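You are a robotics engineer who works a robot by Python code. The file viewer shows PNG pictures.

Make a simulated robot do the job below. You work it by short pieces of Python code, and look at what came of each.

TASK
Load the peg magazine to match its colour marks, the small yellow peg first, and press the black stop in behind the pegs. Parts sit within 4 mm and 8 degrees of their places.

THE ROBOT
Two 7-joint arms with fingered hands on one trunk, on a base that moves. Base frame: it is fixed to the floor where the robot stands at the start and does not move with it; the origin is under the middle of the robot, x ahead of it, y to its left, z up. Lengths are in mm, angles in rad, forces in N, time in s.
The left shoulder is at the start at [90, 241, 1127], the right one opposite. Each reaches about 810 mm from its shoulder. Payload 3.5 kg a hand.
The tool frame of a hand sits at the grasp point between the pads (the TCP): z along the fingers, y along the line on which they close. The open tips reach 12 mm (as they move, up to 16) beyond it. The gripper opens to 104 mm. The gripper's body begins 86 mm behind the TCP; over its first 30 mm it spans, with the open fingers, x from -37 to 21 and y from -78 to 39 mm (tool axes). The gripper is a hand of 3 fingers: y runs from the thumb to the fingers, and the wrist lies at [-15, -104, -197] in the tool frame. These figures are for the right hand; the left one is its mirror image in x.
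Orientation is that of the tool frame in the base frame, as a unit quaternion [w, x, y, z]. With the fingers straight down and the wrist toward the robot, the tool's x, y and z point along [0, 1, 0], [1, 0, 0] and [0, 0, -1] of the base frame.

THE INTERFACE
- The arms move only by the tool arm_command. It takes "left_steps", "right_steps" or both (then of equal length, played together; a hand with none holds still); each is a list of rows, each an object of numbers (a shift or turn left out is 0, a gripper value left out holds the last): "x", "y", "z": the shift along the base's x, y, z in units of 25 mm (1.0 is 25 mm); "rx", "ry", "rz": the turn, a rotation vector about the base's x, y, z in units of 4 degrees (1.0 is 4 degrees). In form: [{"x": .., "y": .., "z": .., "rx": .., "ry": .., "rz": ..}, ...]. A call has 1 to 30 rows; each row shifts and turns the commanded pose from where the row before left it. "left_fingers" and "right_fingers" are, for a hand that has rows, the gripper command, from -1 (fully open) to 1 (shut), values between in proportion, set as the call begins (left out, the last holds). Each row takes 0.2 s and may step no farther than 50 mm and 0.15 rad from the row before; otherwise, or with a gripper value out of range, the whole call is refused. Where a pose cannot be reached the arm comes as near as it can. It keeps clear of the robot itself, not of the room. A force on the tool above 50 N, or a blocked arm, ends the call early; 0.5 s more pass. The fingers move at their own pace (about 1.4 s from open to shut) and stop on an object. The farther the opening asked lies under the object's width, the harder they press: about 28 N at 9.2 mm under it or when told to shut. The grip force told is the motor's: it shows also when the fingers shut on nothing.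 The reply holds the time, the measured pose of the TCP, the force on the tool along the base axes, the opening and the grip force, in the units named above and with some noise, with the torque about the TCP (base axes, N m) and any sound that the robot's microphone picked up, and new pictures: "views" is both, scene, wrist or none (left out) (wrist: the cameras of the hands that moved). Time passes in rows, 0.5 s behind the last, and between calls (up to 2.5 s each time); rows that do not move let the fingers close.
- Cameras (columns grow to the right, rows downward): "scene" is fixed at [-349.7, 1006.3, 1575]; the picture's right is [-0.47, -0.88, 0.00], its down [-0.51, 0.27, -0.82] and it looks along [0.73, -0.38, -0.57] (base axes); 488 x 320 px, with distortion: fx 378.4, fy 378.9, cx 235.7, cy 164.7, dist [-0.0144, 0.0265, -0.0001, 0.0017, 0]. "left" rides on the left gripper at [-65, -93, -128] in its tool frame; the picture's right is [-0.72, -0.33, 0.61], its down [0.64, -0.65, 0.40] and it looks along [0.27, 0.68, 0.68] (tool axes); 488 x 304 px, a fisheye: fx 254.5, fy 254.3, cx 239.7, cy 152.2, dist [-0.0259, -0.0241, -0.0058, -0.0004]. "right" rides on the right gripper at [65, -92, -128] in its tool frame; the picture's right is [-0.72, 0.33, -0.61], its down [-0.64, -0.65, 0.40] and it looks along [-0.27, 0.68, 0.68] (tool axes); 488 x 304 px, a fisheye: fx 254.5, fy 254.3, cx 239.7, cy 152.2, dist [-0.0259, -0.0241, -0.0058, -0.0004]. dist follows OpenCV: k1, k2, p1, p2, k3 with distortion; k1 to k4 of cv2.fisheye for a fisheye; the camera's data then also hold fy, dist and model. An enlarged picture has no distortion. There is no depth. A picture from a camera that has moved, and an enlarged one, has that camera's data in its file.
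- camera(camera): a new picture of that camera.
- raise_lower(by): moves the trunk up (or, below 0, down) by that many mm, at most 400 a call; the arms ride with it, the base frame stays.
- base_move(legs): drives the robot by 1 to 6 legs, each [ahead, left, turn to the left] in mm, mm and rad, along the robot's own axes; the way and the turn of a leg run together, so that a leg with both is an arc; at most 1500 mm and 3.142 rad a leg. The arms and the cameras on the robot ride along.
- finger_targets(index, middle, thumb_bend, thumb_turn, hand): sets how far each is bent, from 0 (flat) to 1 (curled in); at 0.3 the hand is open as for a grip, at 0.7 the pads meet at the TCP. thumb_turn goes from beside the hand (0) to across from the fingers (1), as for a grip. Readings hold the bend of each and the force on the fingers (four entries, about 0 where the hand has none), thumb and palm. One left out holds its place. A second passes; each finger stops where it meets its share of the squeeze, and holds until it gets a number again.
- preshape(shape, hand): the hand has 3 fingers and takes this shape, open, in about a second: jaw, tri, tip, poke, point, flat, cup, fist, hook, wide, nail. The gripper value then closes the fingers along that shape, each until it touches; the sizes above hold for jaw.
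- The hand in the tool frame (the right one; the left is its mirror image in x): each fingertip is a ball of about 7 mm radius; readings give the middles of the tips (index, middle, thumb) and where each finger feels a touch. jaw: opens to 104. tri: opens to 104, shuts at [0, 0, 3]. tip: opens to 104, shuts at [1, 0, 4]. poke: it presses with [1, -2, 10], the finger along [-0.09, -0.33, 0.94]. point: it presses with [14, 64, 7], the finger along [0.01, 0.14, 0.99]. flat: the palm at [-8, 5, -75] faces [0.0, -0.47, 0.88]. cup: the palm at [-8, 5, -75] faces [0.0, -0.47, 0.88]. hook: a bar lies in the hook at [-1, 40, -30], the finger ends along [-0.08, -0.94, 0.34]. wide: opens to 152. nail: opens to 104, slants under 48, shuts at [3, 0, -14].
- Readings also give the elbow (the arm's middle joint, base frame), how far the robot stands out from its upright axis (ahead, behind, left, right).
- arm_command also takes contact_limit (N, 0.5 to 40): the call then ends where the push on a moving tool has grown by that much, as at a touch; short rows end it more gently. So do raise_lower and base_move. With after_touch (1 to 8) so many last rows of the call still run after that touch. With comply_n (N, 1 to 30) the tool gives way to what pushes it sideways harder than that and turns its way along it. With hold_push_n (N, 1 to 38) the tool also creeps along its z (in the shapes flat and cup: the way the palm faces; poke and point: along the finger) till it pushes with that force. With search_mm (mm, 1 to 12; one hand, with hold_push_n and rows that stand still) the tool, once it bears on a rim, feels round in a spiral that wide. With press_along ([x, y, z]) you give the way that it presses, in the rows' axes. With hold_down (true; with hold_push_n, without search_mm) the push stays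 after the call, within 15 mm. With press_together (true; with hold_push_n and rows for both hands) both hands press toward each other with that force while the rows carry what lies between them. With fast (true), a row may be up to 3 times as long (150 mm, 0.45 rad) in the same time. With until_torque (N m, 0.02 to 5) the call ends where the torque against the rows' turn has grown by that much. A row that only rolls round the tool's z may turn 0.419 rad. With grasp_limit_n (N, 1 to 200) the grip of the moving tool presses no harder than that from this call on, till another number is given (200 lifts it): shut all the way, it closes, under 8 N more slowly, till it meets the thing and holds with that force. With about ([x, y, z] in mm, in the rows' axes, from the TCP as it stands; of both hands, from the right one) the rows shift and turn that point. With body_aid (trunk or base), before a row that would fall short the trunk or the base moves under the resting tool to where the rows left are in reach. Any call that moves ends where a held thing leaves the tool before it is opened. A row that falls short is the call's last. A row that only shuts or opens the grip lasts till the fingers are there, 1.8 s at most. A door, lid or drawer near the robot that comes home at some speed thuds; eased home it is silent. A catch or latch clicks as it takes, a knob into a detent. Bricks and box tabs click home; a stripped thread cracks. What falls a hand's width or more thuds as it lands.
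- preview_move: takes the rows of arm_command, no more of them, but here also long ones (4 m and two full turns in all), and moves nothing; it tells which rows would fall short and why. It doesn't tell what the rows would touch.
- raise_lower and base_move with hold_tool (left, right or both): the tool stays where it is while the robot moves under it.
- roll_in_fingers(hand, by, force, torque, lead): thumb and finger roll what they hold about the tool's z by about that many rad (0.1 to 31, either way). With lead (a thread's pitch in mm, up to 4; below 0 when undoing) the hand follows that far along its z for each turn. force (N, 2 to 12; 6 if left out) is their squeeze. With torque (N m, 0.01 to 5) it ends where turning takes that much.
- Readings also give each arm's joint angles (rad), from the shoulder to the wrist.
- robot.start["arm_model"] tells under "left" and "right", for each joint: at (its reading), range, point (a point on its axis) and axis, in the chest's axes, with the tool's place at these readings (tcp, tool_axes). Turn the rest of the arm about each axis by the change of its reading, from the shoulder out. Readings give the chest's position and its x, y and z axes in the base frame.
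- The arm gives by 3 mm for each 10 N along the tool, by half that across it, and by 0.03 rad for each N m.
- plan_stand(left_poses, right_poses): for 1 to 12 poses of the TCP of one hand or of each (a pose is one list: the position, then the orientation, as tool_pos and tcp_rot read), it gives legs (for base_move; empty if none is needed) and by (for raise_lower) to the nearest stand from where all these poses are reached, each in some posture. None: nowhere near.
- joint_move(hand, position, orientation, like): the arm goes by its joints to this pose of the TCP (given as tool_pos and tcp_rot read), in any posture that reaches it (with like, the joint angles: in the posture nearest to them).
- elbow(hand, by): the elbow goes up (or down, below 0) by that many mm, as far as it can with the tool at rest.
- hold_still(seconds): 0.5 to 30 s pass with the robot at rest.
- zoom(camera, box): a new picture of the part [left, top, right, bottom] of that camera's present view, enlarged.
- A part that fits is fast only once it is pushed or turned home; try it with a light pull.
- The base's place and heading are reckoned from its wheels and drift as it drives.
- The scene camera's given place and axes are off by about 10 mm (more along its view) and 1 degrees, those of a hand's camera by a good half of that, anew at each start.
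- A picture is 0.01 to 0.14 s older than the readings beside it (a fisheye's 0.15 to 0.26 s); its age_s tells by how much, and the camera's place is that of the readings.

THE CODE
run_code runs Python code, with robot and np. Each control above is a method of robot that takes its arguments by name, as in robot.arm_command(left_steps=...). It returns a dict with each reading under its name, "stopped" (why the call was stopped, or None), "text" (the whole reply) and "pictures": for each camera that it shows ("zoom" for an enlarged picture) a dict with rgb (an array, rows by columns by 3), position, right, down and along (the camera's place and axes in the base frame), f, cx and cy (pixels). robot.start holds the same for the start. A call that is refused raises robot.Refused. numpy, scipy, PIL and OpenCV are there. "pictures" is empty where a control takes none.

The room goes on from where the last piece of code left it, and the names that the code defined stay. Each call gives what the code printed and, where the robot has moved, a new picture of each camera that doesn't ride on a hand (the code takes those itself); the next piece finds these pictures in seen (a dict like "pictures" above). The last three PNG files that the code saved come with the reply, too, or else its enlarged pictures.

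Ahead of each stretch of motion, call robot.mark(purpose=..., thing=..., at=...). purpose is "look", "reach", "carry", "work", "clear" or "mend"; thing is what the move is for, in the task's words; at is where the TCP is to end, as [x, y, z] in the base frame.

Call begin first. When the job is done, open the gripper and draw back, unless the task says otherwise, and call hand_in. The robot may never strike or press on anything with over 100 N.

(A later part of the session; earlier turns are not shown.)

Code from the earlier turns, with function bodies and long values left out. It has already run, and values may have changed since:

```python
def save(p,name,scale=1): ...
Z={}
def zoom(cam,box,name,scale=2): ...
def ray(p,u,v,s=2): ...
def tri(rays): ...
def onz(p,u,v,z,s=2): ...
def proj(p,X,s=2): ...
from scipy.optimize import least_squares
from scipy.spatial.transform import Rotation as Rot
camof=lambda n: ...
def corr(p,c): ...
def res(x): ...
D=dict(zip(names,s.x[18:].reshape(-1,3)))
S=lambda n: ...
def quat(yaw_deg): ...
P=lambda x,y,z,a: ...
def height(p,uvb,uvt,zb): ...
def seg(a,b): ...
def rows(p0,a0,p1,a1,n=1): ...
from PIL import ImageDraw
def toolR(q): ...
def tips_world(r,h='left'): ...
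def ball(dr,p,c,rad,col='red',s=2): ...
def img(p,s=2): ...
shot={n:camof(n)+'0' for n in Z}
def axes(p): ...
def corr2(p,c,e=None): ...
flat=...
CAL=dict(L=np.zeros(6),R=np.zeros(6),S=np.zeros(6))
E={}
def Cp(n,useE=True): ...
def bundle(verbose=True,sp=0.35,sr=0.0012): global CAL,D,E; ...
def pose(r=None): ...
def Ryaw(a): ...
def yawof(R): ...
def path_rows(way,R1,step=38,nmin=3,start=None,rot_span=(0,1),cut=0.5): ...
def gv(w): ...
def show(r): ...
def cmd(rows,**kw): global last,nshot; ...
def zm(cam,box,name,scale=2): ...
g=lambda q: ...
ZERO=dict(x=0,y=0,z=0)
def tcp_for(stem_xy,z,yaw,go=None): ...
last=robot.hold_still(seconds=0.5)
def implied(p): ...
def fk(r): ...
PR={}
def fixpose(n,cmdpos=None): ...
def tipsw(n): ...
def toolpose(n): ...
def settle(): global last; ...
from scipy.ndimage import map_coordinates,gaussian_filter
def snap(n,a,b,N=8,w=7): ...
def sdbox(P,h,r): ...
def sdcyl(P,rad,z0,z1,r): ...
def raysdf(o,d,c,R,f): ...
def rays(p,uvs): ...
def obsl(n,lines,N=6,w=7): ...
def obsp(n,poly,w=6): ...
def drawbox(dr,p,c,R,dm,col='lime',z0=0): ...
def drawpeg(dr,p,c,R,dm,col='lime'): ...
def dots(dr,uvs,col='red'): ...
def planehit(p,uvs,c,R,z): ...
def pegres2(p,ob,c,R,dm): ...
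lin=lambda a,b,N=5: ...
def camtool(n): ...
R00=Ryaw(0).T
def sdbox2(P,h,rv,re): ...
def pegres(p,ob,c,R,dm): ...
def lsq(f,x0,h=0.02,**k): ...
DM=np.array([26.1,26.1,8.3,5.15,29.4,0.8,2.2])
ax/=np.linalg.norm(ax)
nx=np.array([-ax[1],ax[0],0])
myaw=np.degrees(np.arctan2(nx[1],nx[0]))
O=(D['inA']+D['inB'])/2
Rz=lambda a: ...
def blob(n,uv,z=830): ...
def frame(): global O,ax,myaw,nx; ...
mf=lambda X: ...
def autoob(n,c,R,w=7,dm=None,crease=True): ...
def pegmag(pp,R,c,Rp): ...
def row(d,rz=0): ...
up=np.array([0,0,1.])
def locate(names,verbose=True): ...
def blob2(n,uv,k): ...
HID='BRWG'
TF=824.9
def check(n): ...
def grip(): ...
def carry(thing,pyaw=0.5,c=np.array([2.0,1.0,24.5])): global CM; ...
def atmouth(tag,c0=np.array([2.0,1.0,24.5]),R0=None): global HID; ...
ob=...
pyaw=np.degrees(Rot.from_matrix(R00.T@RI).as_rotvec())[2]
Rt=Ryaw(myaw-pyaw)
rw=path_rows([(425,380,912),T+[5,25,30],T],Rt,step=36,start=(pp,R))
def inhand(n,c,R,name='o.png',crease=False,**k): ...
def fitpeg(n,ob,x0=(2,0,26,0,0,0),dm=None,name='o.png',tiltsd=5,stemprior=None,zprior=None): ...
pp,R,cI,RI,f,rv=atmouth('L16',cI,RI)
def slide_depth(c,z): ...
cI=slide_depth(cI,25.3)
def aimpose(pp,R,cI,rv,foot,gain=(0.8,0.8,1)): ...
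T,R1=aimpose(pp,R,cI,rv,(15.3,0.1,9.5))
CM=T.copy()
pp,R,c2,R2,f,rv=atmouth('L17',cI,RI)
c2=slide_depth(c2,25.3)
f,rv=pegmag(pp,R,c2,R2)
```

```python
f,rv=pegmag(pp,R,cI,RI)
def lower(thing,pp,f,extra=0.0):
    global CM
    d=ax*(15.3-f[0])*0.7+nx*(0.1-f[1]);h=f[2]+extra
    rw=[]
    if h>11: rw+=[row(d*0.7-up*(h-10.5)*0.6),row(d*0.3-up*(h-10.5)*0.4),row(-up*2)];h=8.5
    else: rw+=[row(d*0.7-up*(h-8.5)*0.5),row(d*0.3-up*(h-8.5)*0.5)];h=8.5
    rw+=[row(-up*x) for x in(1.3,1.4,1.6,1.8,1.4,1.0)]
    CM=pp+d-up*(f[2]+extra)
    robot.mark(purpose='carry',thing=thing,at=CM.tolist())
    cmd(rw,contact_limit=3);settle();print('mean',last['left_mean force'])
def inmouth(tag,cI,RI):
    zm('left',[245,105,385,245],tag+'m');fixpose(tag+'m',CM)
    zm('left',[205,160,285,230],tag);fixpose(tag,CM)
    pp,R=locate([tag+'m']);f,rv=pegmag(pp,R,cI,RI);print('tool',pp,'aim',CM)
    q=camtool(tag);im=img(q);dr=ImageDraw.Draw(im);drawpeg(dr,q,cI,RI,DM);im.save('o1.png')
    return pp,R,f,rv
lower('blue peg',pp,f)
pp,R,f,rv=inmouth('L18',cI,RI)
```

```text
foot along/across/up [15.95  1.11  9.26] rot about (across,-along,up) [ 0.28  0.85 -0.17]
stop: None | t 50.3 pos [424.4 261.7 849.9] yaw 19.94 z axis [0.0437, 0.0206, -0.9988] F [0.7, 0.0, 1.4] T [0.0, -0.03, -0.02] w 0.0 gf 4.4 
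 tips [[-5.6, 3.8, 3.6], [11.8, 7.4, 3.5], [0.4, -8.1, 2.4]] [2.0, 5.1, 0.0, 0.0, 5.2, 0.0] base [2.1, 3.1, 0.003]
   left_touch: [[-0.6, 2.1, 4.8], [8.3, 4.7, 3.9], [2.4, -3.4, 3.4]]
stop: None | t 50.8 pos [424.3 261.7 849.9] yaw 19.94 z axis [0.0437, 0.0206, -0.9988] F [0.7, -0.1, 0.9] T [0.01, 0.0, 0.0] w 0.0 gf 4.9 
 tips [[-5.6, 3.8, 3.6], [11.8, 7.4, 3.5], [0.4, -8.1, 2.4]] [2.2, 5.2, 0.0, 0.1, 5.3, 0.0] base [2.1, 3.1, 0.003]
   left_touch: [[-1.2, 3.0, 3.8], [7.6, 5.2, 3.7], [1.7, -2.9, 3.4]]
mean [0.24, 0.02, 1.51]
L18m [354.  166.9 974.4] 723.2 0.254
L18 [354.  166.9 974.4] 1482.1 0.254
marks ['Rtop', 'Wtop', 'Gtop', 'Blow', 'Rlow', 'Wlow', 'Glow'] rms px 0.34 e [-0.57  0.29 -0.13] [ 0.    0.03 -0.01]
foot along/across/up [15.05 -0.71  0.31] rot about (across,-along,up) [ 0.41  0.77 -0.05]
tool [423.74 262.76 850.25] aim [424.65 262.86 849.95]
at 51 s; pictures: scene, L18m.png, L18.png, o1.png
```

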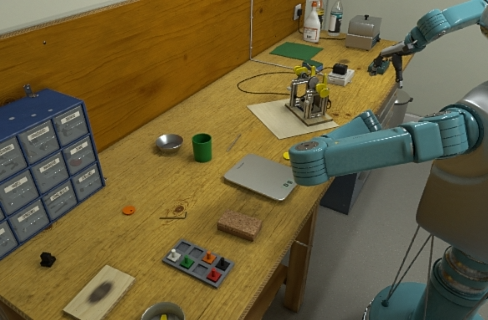

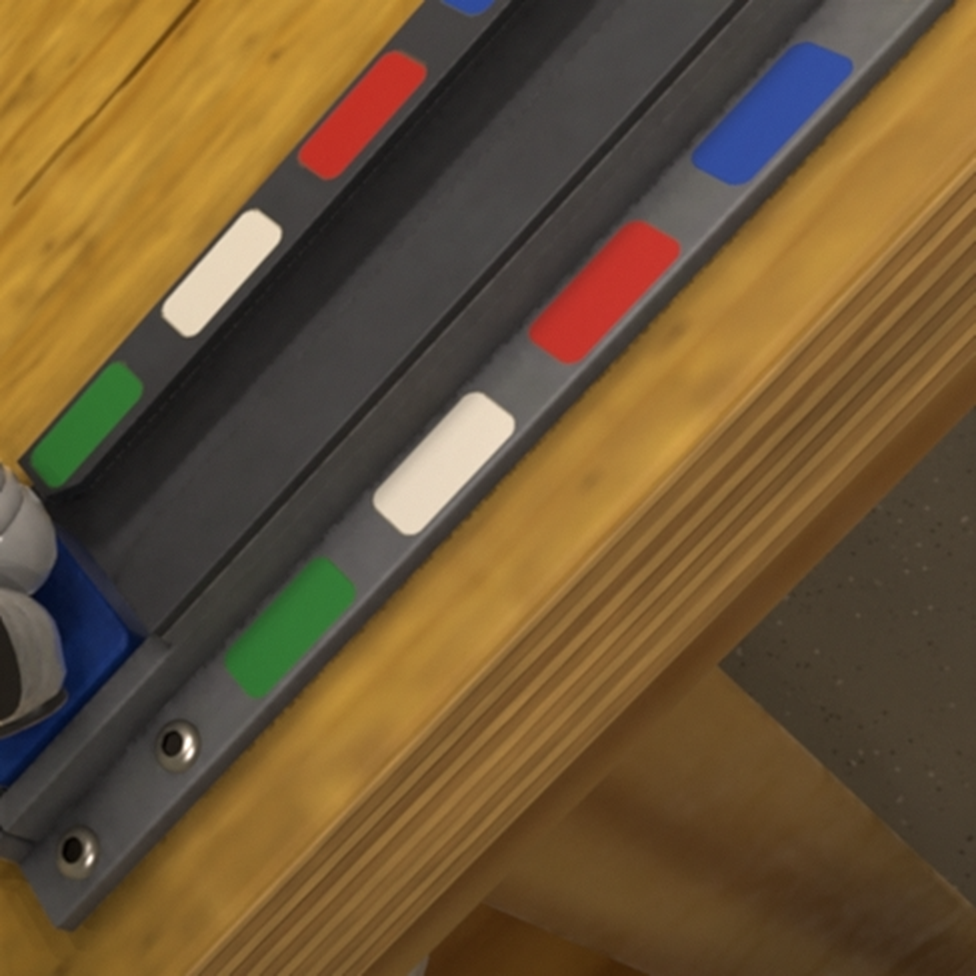

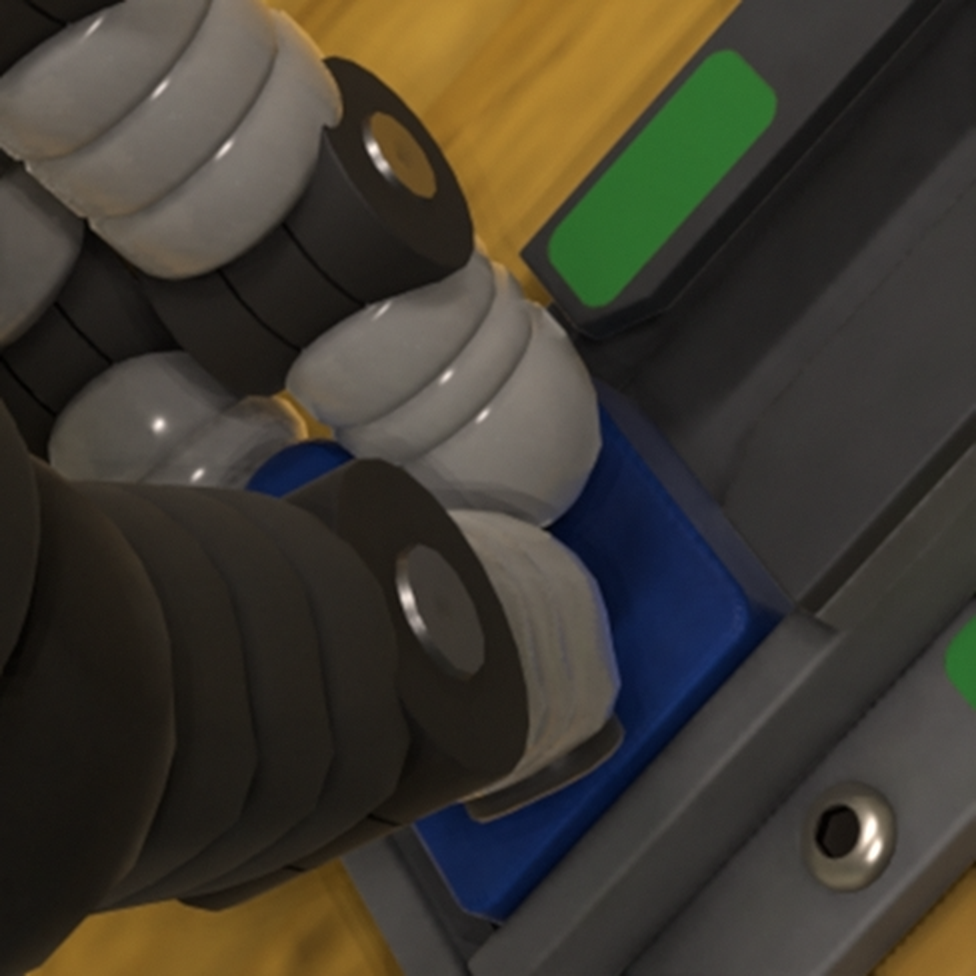

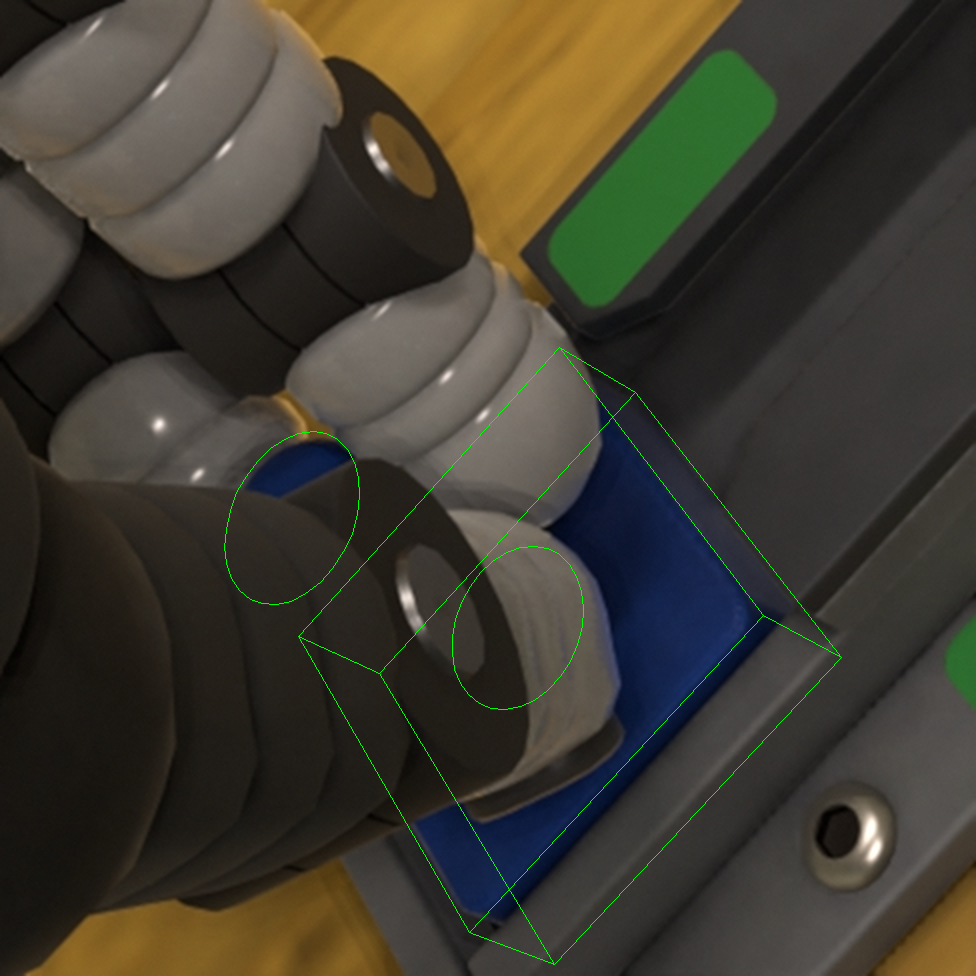

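```python
def slide(thing,pp,f,goal,rise=0.6,side=0.0,over=0.7,lim=3.5):
    global CM
    L=goal-f[0];mid=L-8-3;n=max(1,int(np.ceil(mid/20)))
    rw=[row(ax*2+nx*side),row(ax*2.5),row(ax*3.5)]+[row((ax*mid+up*rise)/n)]*n+[row(ax*1.8),row(ax*1.2),row(ax*over)]
    CM=pp+ax*(L+over)+up*rise+nx*side
    robot.mark(purpose='work',thing=thing,at=CM.tolist())
    cmd(rw,contact_limit=lim);settle();m=np.array(last['left_mean force']);print('mean along/across/up',m@ax,m@nx,m[2])
def atend(tag,cI,RI):
    global HID
    HID='YBRWG'
    zm('left',[205,160,285,230],tag);fixpose(tag)
    zm('left',[215,150,369,304],tag+'m');fixpose(tag+'m')
    pp,R=locate([tag+'m']);f,rv=pegmag(pp,R,cI,RI);print('tool',pp,'aim',CM);return pp,R,f
slide('blue peg',pp,f,119.4,side=0.3)
pp,R,f=atend('L19',cI,RI)
```

```text
stop: None | t 56.0 pos [476.7 172.2 850.3] yaw 19.89 z axis [0.0503, 0.016, -0.9986] F [-0.6, -0.5, 0.8] T [0.02, -0.03, 0.0] w 0.0 gf 5.3 
 tips [[-5.6, 3.8, 3.6], [11.8, 7.4, 3.5], [0.4, -8.1, 2.4]] [2.2, 5.2, 0.1, 0.0, 5.0, 0.0] base [2.1, 3.1, 0.003]
   left_touch: [[-1.7, 2.6, 4.1], [8.3, 4.9, 3.8], [1.8, -3.5, 2.8]]
stop: None | t 56.5 pos [476.6 172.2 850.2] yaw 19.89 z axis [0.0503, 0.016, -0.9986] F [-1.1, 0.5, -0.7] T [0.01, -0.01, 0.03] w 0.0 gf 4.9 
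 tips [[-5.6, 3.8, 3.6], [11.8, 7.4, 3.5], [0.4, -8.1, 2.4]] [2.1, 5.2, 0.0, 0.0, 5.0, 0.0] base [2.1, 3.1, 0.003]
   left_touch: [[-1.0, 2.1, 3.6], [8.6, 4.2, 3.9], [1.6, -2.8, 3.0]]
mean along/across/up -0.5459276014093332 0.5103558111939672 0.05
L19 [406.2  76.8 974.9] 1482.1 0.227
L19m [406.2  76.8 974.9] 606.0 0.227
marks ['Ylow', 'Blow', 'Rlow'] rms px 1.64 e [-0.06  0.59 -0.04] [-0.   -0.01  0.02]
foot along/across/up [119.84  -0.84   1.08] rot about (across,-along,up) [-0.08  0.53 -0.13]
tool [476.93 172.73 851.04] aim [477.64 172.6  850.85]
at 56 s; pictures: scene, L19.png, L19m.png
```

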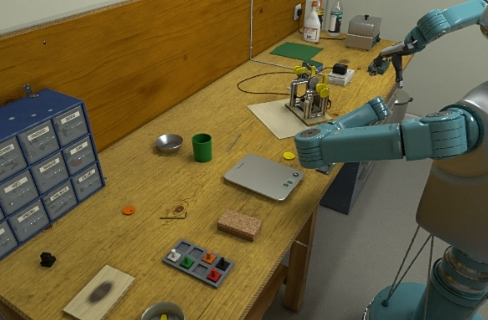

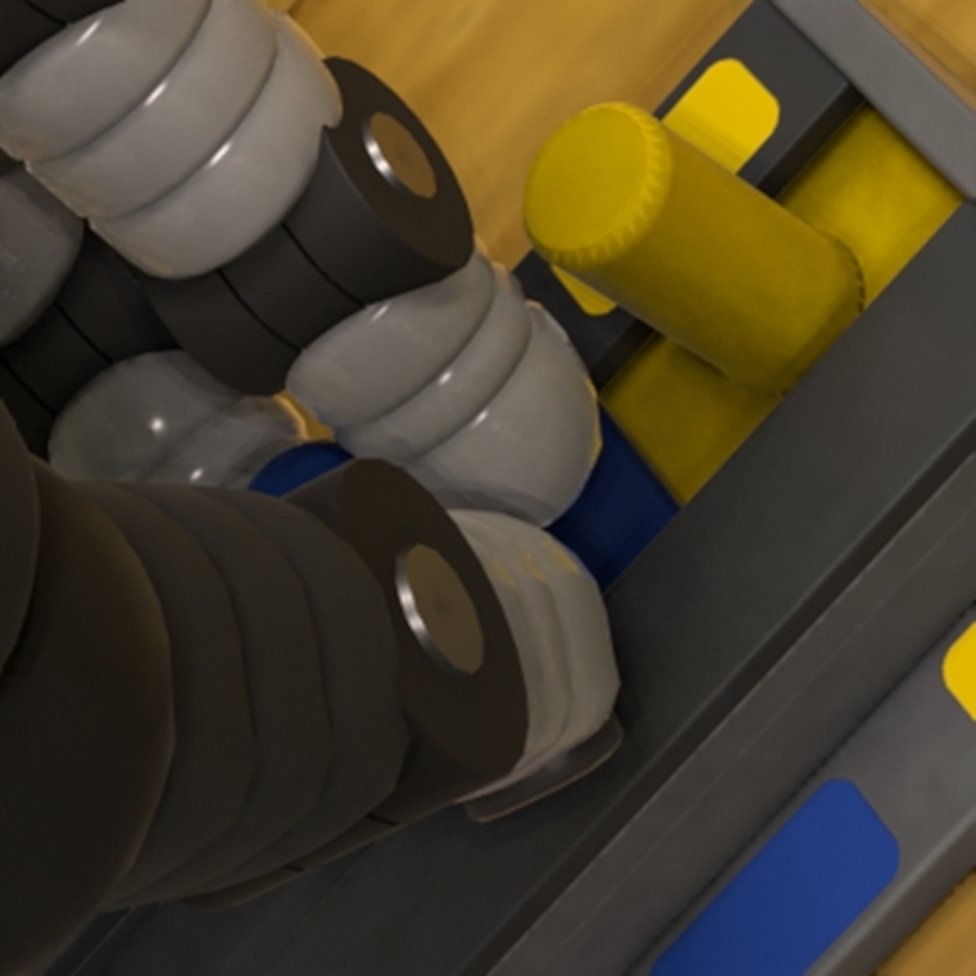

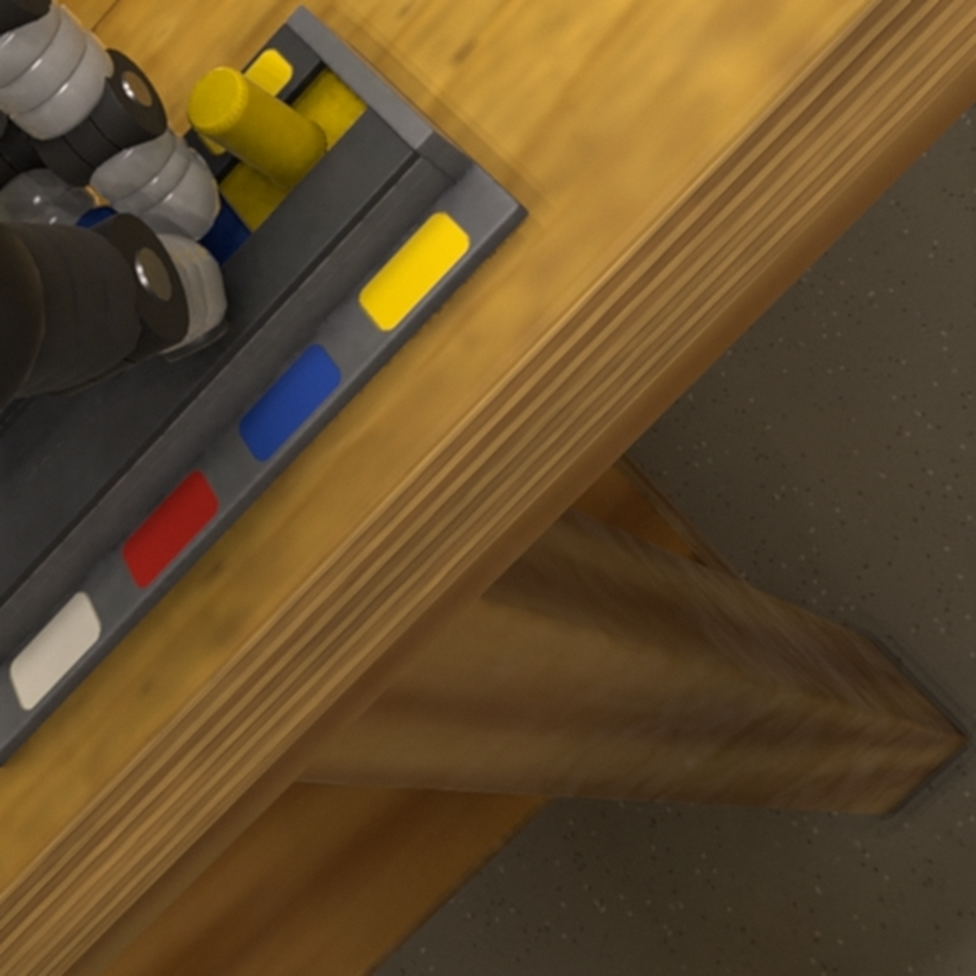

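```python
GO=np.array([2.0,1.0,0])
def release_and_go(thing,nxt,pp,R,stem,yaw=32.4):
    global CM
    T=tcp_for(stem[:2],877,yaw);p1=pp+[0,0,30]
    rw0=[ZERO,row(up*6),row(up*12),row(up*12)]
    rw=path_rows([(465,380,930),T+[15,-30,35],T],Ryaw(yaw),step=45,start=(p1,R))
    t=robot.preview_move(left_steps=rw0+rw)['text'];print(t)
    if not t.startswith('every row is in reach'): return False
    robot.mark(purpose='clear',thing=thing,at=p1.tolist())
    cmd(rw0,left_fingers=gv(24))
    robot.mark(purpose='reach',thing=nxt,at=T.tolist())
    cmd(rw);settle();CM=T.copy();return True
if release_and_go('blue peg','red peg',pp,R,D['rtop']):
    zm('scene',[305,138,355,180],'S20')
    zm('left',[225,170,315,260],'L20');fixpose('L20',CM)
    im=img(Z['L20']);dr=ImageDraw.Draw(im);dots(dr,[proj(Cp('L20'),D[k]) for k in flat[-1]+['otop','rtop']],'lime');im.save('L20.png')
```

```text
every row is in reach
left fingertips at the last pose, as now bent (base frame): [[201.0, 774.0, 872.0], [195.0, 791.0, 872.0], [188.0, 773.0, 873.0]]
stop: None | t 58.8 pos [475.4 172.2 880.5] yaw 19.89 z axis [0.0503, 0.016, -0.9986] F [0.5, 0.2, 0.4] T [-0.02, 0.02, -0.02] w 23.5 gf 0.0 
 tips [[-6.2, 18.2, 3.8], [10.7, 18.9, 4.2], [0.0, -19.9, 2.8]] [0.0, 0.0, 0.0, 0.1, 0.0, 0.1] base [2.1, 3.1, 0.003]
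stop: None | t 62.7 pos [194.1 777.9 876.7] yaw 32.10 z axis [-0.0037, -0.0025, -1.0] F [0.6, 0.5, -0.6] T [0.02, 0.01, -0.02] w 23.5 gf 0.0 
 tips [[-6.2, 18.2, 3.8], [10.7, 18.9, 4.2], [0.0, -19.9, 2.8]] [0.0, 0.0, 0.0, 0.0, 0.0, 0.0] base [2.1, 3.1, 0.003]
stop: None | t 63.2 pos [194.3 777.8 877. ] yaw 32.10 z axis [-0.0027, -0.0008, -1.0] F [0.1, 0.7, -0.1] T [0.01, 0.04, 0.03] w 23.5 gf 0.1 
 tips [[-6.2, 18.2, 3.8], [10.7, 18.9, 4.2], [0.0, -19.9, 2.8]] [0.1, 0.0, 0.0, 0.1, 0.0, 0.0] base [2.1, 3.1, 0.003]
S20 [-349.7 1006.3 1575. ] 2892.8 0.087
L20 [ 149.9  672.8 1005.6] 1217.7 0.256
at 63 s; pictures: scene, S20.png, L20.png
```

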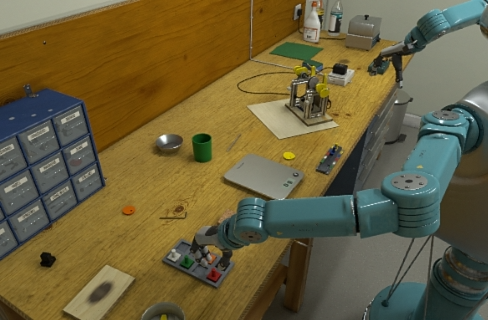

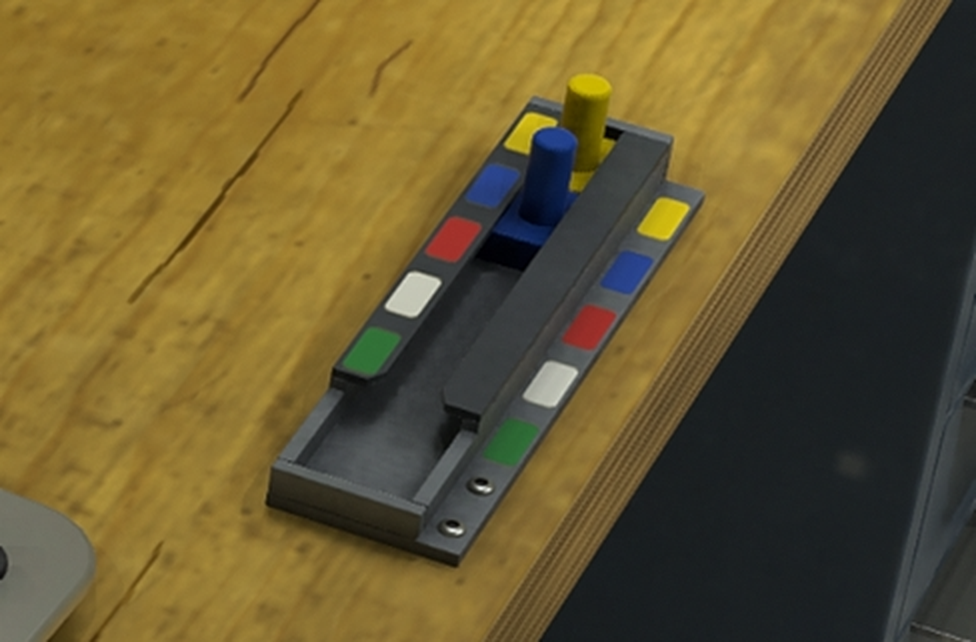

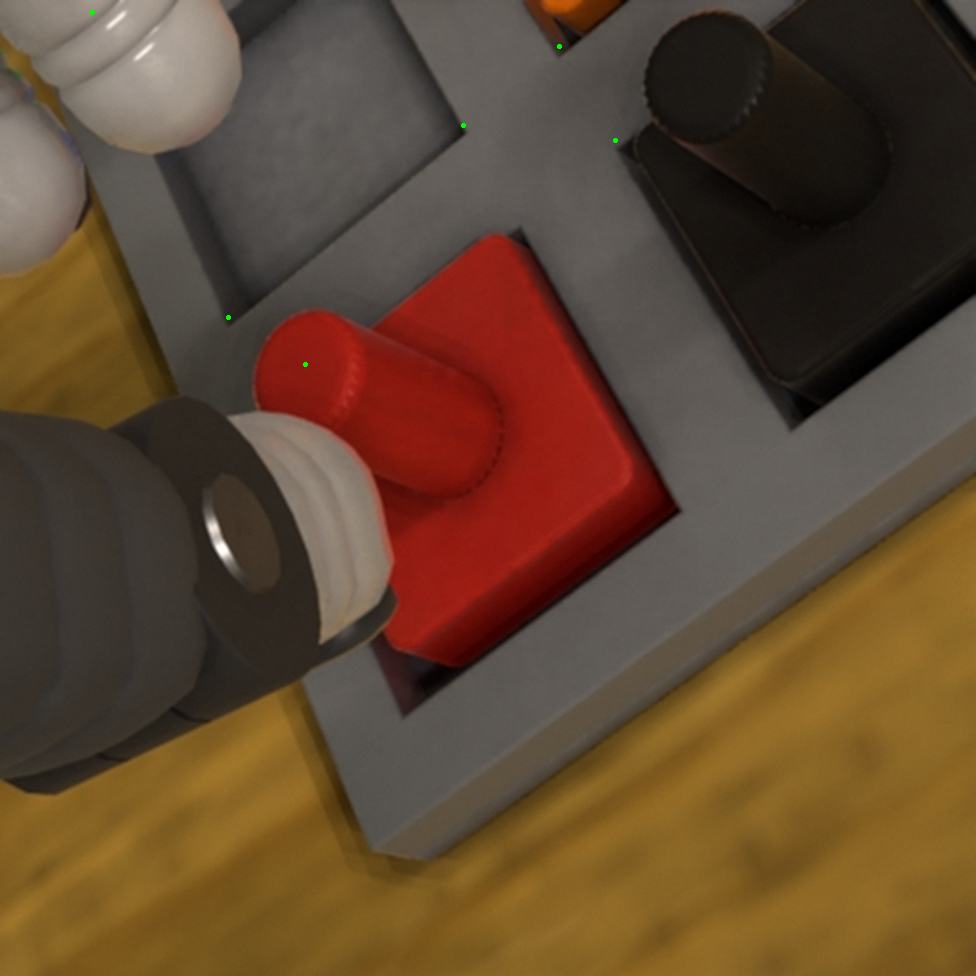

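```python
def locpts(n,ob):
    def f(e): return np.concatenate([(proj(corr2(Z[n],CAL['L'],e),D[k])-o)/2.0 for k,o in ob.items()]+[e[:3]/0.8,e[3:]/0.002])
    s=least_squares(f,np.zeros(6),loss='soft_l1',x_scale=[1,1,1,.002,.002,.002]);E[shot[n]]=s.x
    print('res',s.fun[:-6]*2,'e',s.x[:3]);return toolpose(n)
pp,R=locpts('L20',dict(tb1=(466,131),tb2=(228,325),to2=(561,56),tk1=(615,148)))
p=Cp('L20');st=onz(p,306,366,854.3);print(pp,st)
a=[onz(p,*uv,833.1) for uv in snap('L20',(380,326),(480,242),2)+[(520,262),(626,458),(420,647),(620,495)]];print(seg(a[0],a[1]),seg(a[2],a[3]),seg(a[4],a[5]))
def descend(thing,pp,R,st,yaw,tag):
    global CM
    T=tcp_for(st[:2],TF+24.8,yaw)
    robot.mark(purpose='reach',thing=thing,at=T.tolist())
    cmd(path_rows([T+[0,0,18],T],Ryaw(yaw),step=14,start=(pp,R)));settle();CM=T.copy();check(tag)
descend('red peg',pp,R,st,32.4,'L21')
```

```text
res [-1.42  1.58  0.94  0.06 -0.71 -1.76  1.06 -0.19] e [ 0.49 -0.01  0.17]
[194.61 777.54 877.38] [194.54 779.85 854.3 ]
(np.float64(5.9), np.float64(-57.8)) (np.float64(19.7), np.float64(-148.5)) (np.float64(21.1), np.float64(-57.2))
stop: None | t 64.3 pos [194.6 777.  848.8] yaw 32.61 z axis [-0.0045, 0.0002, -1.0] F [-0.1, 0.5, 0.2] T [-0.01, 0.01, -0.02] w 23.5 gf 0.0 
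 tips [[-6.2, 18.2, 3.8], [10.7, 18.9, 4.2], [0.0, -19.9, 2.8]] [0.1, 0.1, 0.0, 0.0, 0.0, 0.0] base [2.1, 3.1, 0.003]
stop: None | t 64.8 pos [194.6 776.8 848.7] yaw 32.61 z axis [-0.0045, 0.0002, -1.0] F [-0.9, 0.0, -0.2] T [0.03, -0.02, 0.0] w 23.5 gf 0.0 
 tips [[-6.2, 18.2, 3.8], [10.7, 18.9, 4.2], [0.0, -19.9, 2.8]] [0.0, 0.0, 0.0, 0.1, 0.0, 0.1] base [2.1, 3.1, 0.003]
L21 [153.  671.  977.7] 1482.1 0.25
at 65 s; pictures: scene, L21.png
```

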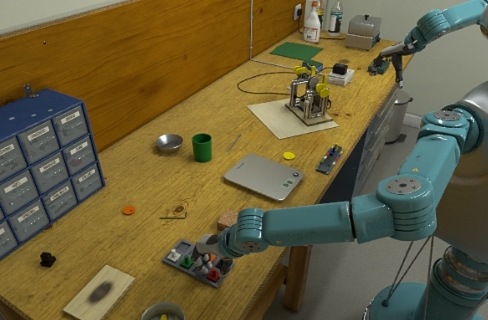

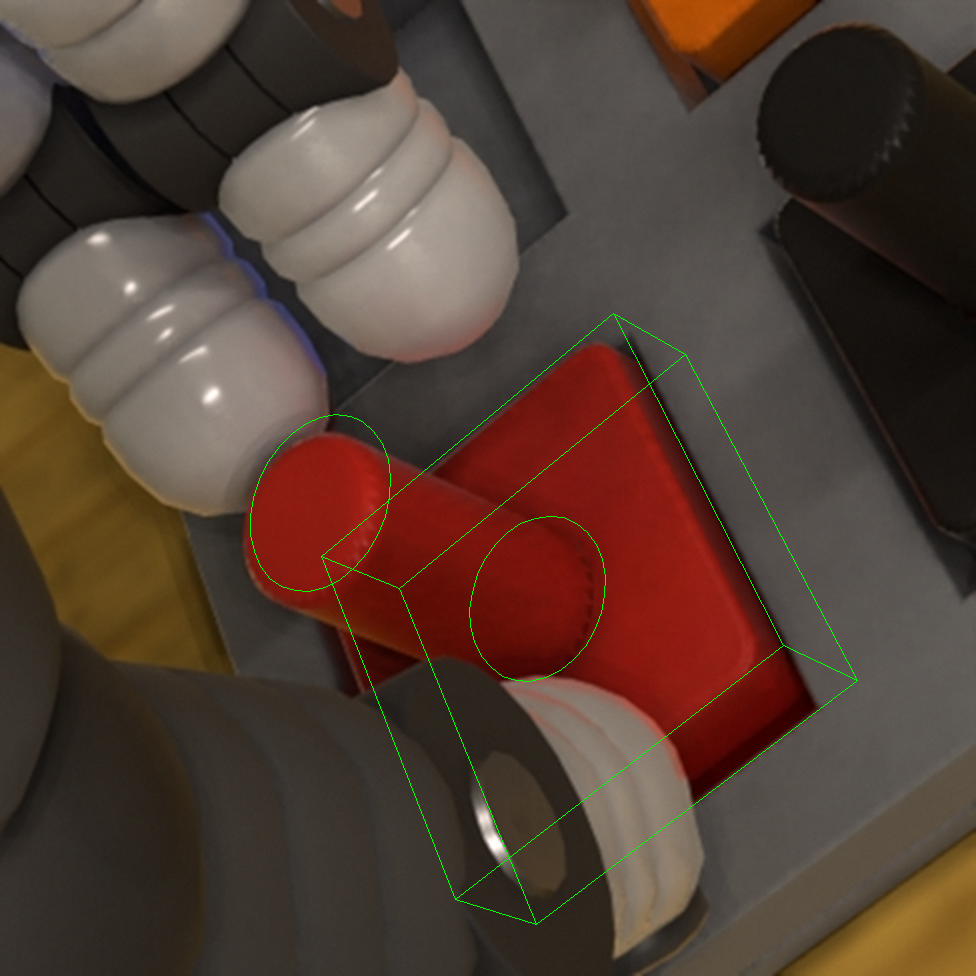

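```python
def stem_in_tool(n,uv,ztop=-4.8):
    o,d=ray(camtool(n),*uv);return o+d*(ztop-o[2])/d[2]
s_=stem_in_tool('L21',(316,518));print(s_)
def grip2(thing,s_):
    global CM
    R=Ryaw(yawof(pose()[1]));e=s_-GO;e[2]=0;e[1]*=0.5;d=R@e
    if np.linalg.norm(d)<0.5: d*=0
    CM=CM+d
    robot.mark(purpose='reach',thing=thing,at=CM.tolist())
    cmd([row(d)]+[ZERO]*5,left_fingers=1,grasp_limit_n=5);settle()
    ff=last['left_finger forces'];return min(ff[0],ff[1])>0.8 and ff[4]>1.5
print(grip2('red peg',s_));check('L22')
```

```text
[ 2.47  0.12 -4.8 ]
stop: None | t 66.8 pos [194.5 776.8 848.8] yaw 32.61 z axis [-0.0045, 0.0002, -1.0] F [-0.9, 0.5, 1.2] T [0.01, 0.02, 0.01] w 0.0 gf 4.0 
 tips [[-5.8, 7.0, 4.1], [10.2, 6.4, 3.3], [0.0, -9.9, 2.4]] [2.1, 3.2, 0.1, 0.1, 3.7, 0.1] base [2.1, 3.1, 0.003]
   left_touch: [[-1.1, 3.8, 4.2], [7.1, 3.7, 3.8], [0.9, -3.2, 2.4]]
stop: None | t 67.3 pos [194.5 776.8 848.8] yaw 32.61 z axis [-0.0045, 0.0002, -1.0] F [0.0, -1.1, 0.7] T [0.0, 0.02, -0.02] w 0.0 gf 3.4 
 tips [[-5.8, 7.0, 4.1], [10.2, 6.4, 3.3], [0.0, -9.9, 2.4]] [2.2, 3.3, 0.0, 0.1, 3.8, 0.1] base [2.1, 3.1, 0.003]
   left_touch: [[-1.2, 3.3, 3.7], [6.8, 4.1, 4.9], [0.7, -3.7, 3.0]]
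True
L22 [152.9 671.  977.8] 1482.1 0.251
at 67 s; pictures: scene, L22.png
```

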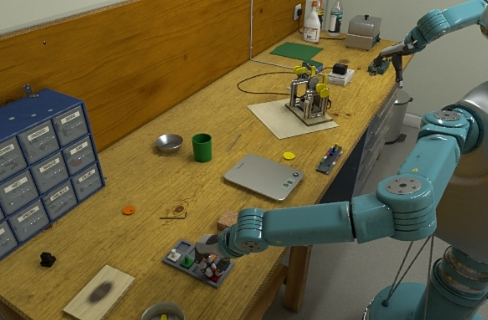

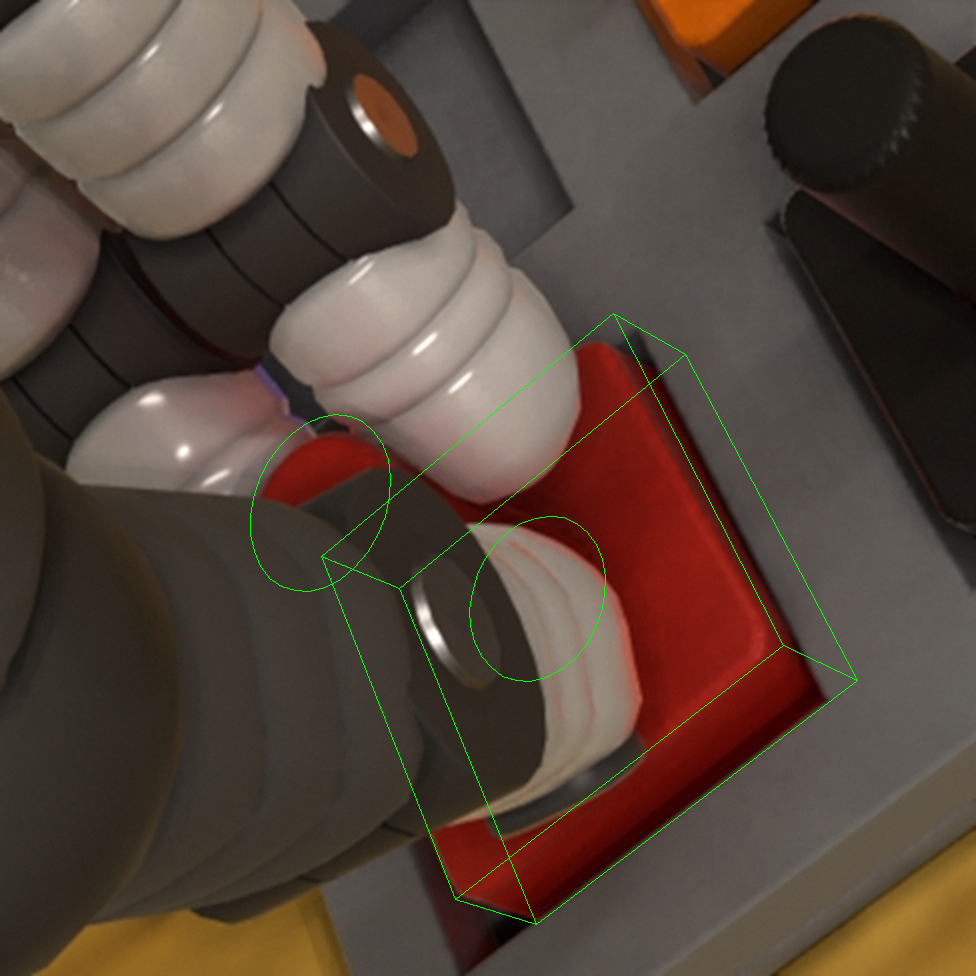

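```python
def carry(thing,pyaw=0.5,c=np.array([2.2,0.3,24.6])):
    global CM
    Rt=Ryaw(myaw-pyaw);T=O+ax*15.3+nx*0.1+[0,0,15]-Rt@c
    p0=CM.copy();R0=Ryaw(yawof(pose()[1]))
    rw=[row(up*4),row(up*10)]+path_rows([p0+[0,0,80],(445,440,915),T+[5,25,40],T],Rt,step=42,start=(p0+up*14,R0))
    t=robot.preview_move(left_steps=rw)['text'];print(len(rw),t)
    if not t.startswith('every row is in reach'): return False
    robot.mark(purpose='carry',thing=thing,at=T.tolist())
    cmd(rw);settle();CM=T.copy();return True
def colourmask(n,key):
    I=gaussian_filter(Z[n]['rgb'].astype(float),(0.6,0.6,0));r,g,b=I[...,0],I[...,1],I[...,2]
    return dict(red=(r-g)/(r+g+b+10),green=(g-r)/(r+g+b+10),blue=(b-r)/(r+g+b+10))[key]
if carry('red peg'):
    pp,R,cI,RI,f,rv=atmouth('L23',np.array([2.2,0.3,24.6]))
```

```text
20 every row is in reach
left fingertips at the last pose, as now bent (base frame): [[434.0, 263.0, 859.0], [425.0, 278.0, 859.0], [416.0, 260.0, 860.0]]
stop: None | t 71.7 pos [425.  265.3 862.8] yaw 30.25 z axis [-0.0047, -0.0042, -1.0] F [0.0, 0.7, 0.2] T [-0.02, 0.01, -0.02] w 1.5 gf 3.8 
 tips [[-5.8, 7.0, 4.1], [11.3, 5.8, 5.1], [0.3, -9.4, 2.9]] [1.7, 2.7, 0.1, 0.1, 3.4, 0.0] base [2.1, 3.1, 0.003]
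   left_touch: [[-2.0, 4.0, 4.0], [6.9, 4.7, 3.6], [1.1, -2.9, 3.3]]
stop: None | t 72.2 pos [424.8 265.6 863. ] yaw 30.25 z axis [-0.0047, -0.0042, -1.0] F [-0.1, 0.3, -0.7] T [0.01, 0.01, -0.01] w 1.5 gf 3.7 
 tips [[-5.8, 7.0, 4.1], [11.3, 5.8, 5.1], [0.3, -9.4, 2.9]] [1.7, 2.8, 0.0, 0.0, 3.4, 0.0] base [2.1, 3.1, 0.003]
   left_touch: [[-2.4, 4.2, 3.9], [7.1, 3.9, 4.1], [1.2, -2.9, 2.7]]
L23 [378.  164.2 992.9] 1482.1 0.256
L23m [378.  164.2 992.9] 723.2 0.256
marks ['Rtop', 'Wtop', 'Gtop', 'Rlow', 'Wlow', 'Glow'] rms px 0.23 e [ 0.31 -0.49 -0.54] [-0.03 -0.   -0.02]
foot in tool [ 1.52 -0.83 25.23] rot(fwd,left,up) [-3.78  5.87  1.55] sd [0.12 0.13 0.29 0.4  0.5  0.25] rms 0.074 stem@grip [3.07 1.5  2.4 ]
foot along/across/up [15.95 -0.95 13.5 ] rot about (across,-along,up) [-3.64  6.08  1.22]
tool [425.23 265.61 863.42] aim [425.06 265.54 864.3 ]
at 72 s; pictures: scene, L23.png, L23m.png, o1.png
```

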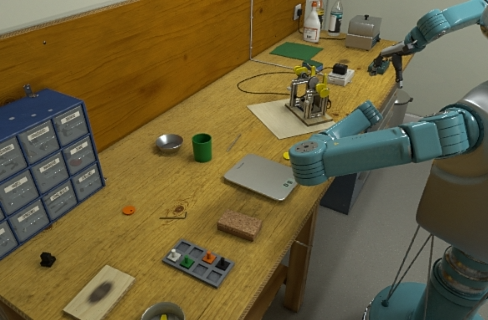

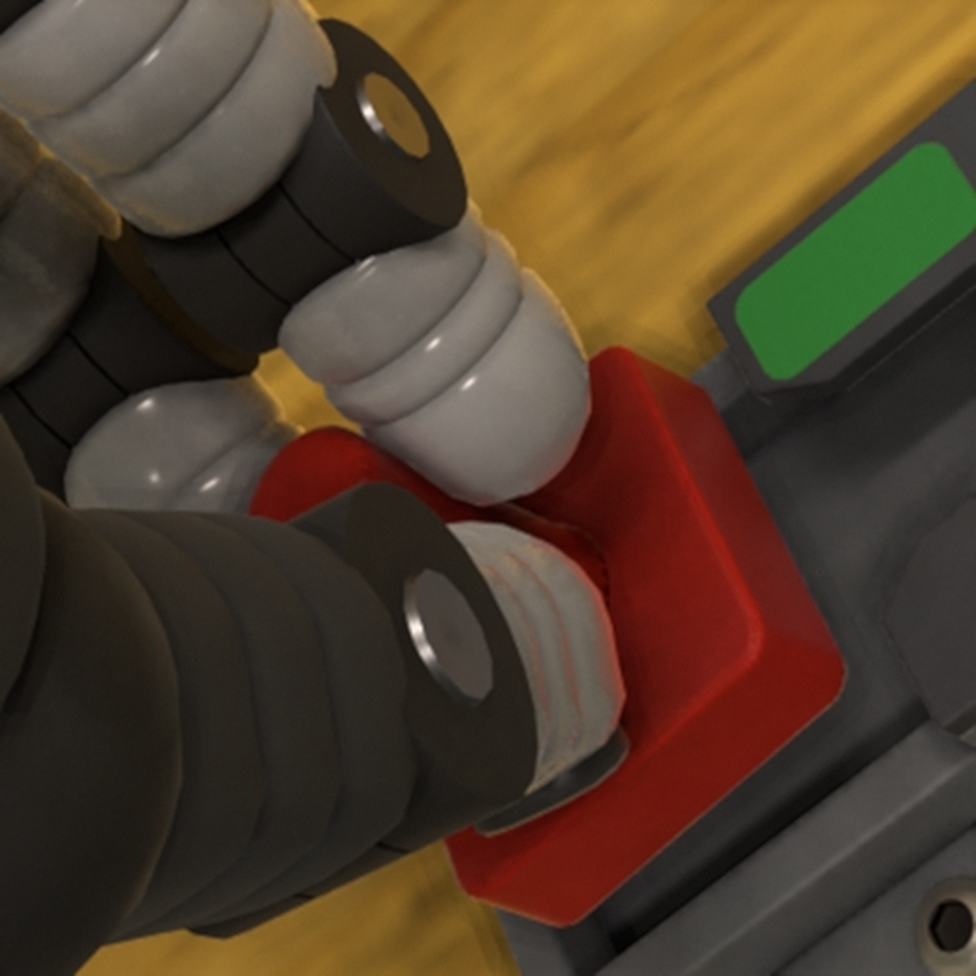

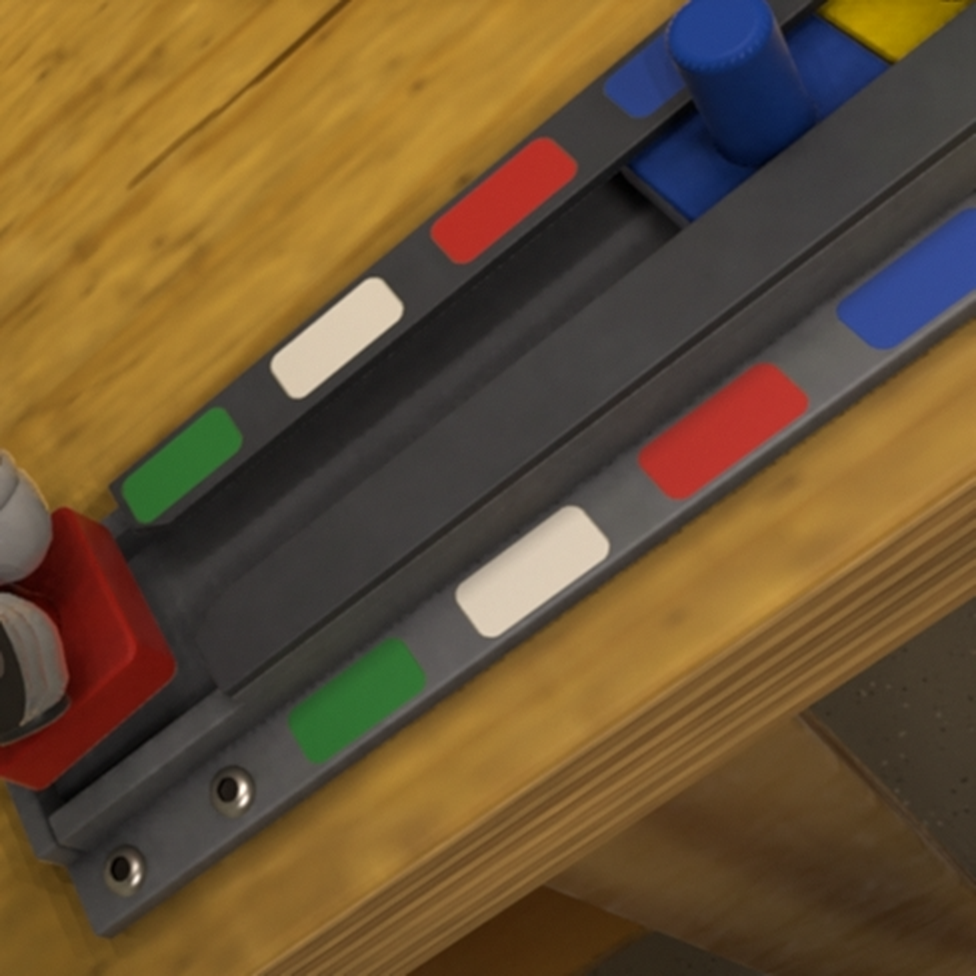

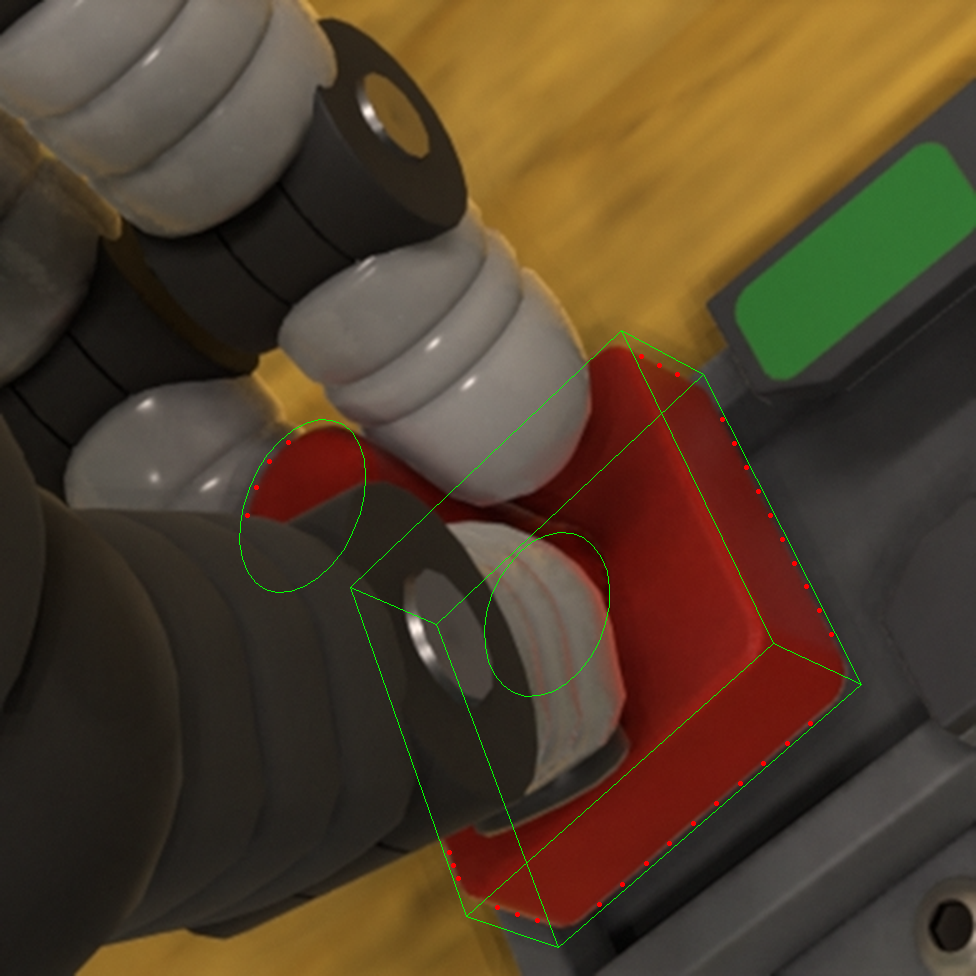

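```python
cI=slide_depth(cI,24.95);f,rv=pegmag(pp,R,cI,RI)
def level(thing,tag,pp,R,cI,RI,rv,gain=(0.85,0.85,1)):
    global CM
    T,R1=aimpose(pp,R,cI,rv,(15.3,0.0,9.8),gain)
    robot.mark(purpose='carry',thing=thing,at=T.tolist())
    cmd(path_rows([T],R1,start=(pp,R),nmin=3));settle();CM=T.copy()
    return inmouth(tag,cI,RI)
pp,R,f,rv=level('red peg','L24',pp,R,cI,RI,rv)
```

```text
foot along/across/up [16.07 -1.12 13.78] rot about (across,-along,up) [-3.64  6.08  1.22]
stop: None | t 73.2 pos [423.5 263.7 858.6] yaw 28.82 z axis [0.0493, 0.0915, -0.9946] F [0.2, -0.2, 0.4] T [-0.03, 0.01, 0.01] w 1.5 gf 3.7 
 tips [[-5.8, 7.0, 4.1], [11.3, 5.8, 5.1], [0.3, -9.4, 2.9]] [1.6, 2.8, 0.0, 0.0, 3.2, 0.0] base [2.1, 3.1, 0.003]
   left_touch: [[-2.6, 3.8, 3.7], [7.0, 4.2, 4.1], [1.0, -2.9, 2.4]]
stop: None | t 73.7 pos [423.5 263.5 858.7] yaw 28.62 z axis [0.0467, 0.0907, -0.9948] F [1.4, 0.4, 0.2] T [0.0, -0.04, 0.02] w 1.5 gf 3.4 
 tips [[-5.8, 7.0, 4.1], [11.3, 5.8, 5.1], [0.3, -9.4, 2.9]] [1.7, 2.7, 0.0, 0.1, 3.4, 0.0] base [2.1, 3.1, 0.003]
   left_touch: [[-2.1, 3.7, 4.0], [7.3, 4.0, 3.8], [0.3, -3.6, 2.8]]
L24m [370.1 151.4 974.9] 723.2 0.251
L24 [370.1 151.4 974.9] 1482.1 0.251
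marks ['Rtop', 'Wtop', 'Gtop', 'Rlow', 'Wlow', 'Glow'] rms px 0.23 e [-0.03  0.19 -0.13] [-0.02 -0.01  0.07]
foot along/across/up [15.31 -0.07  9.48] rot about (across,-along,up) [-0.43  0.91 -0.21]
tool [424.47 264.43 859.  ] aim [424.51 264.52 859.32]
at 74 s; pictures: scene, L24m.png, L24.png, o1.png
```

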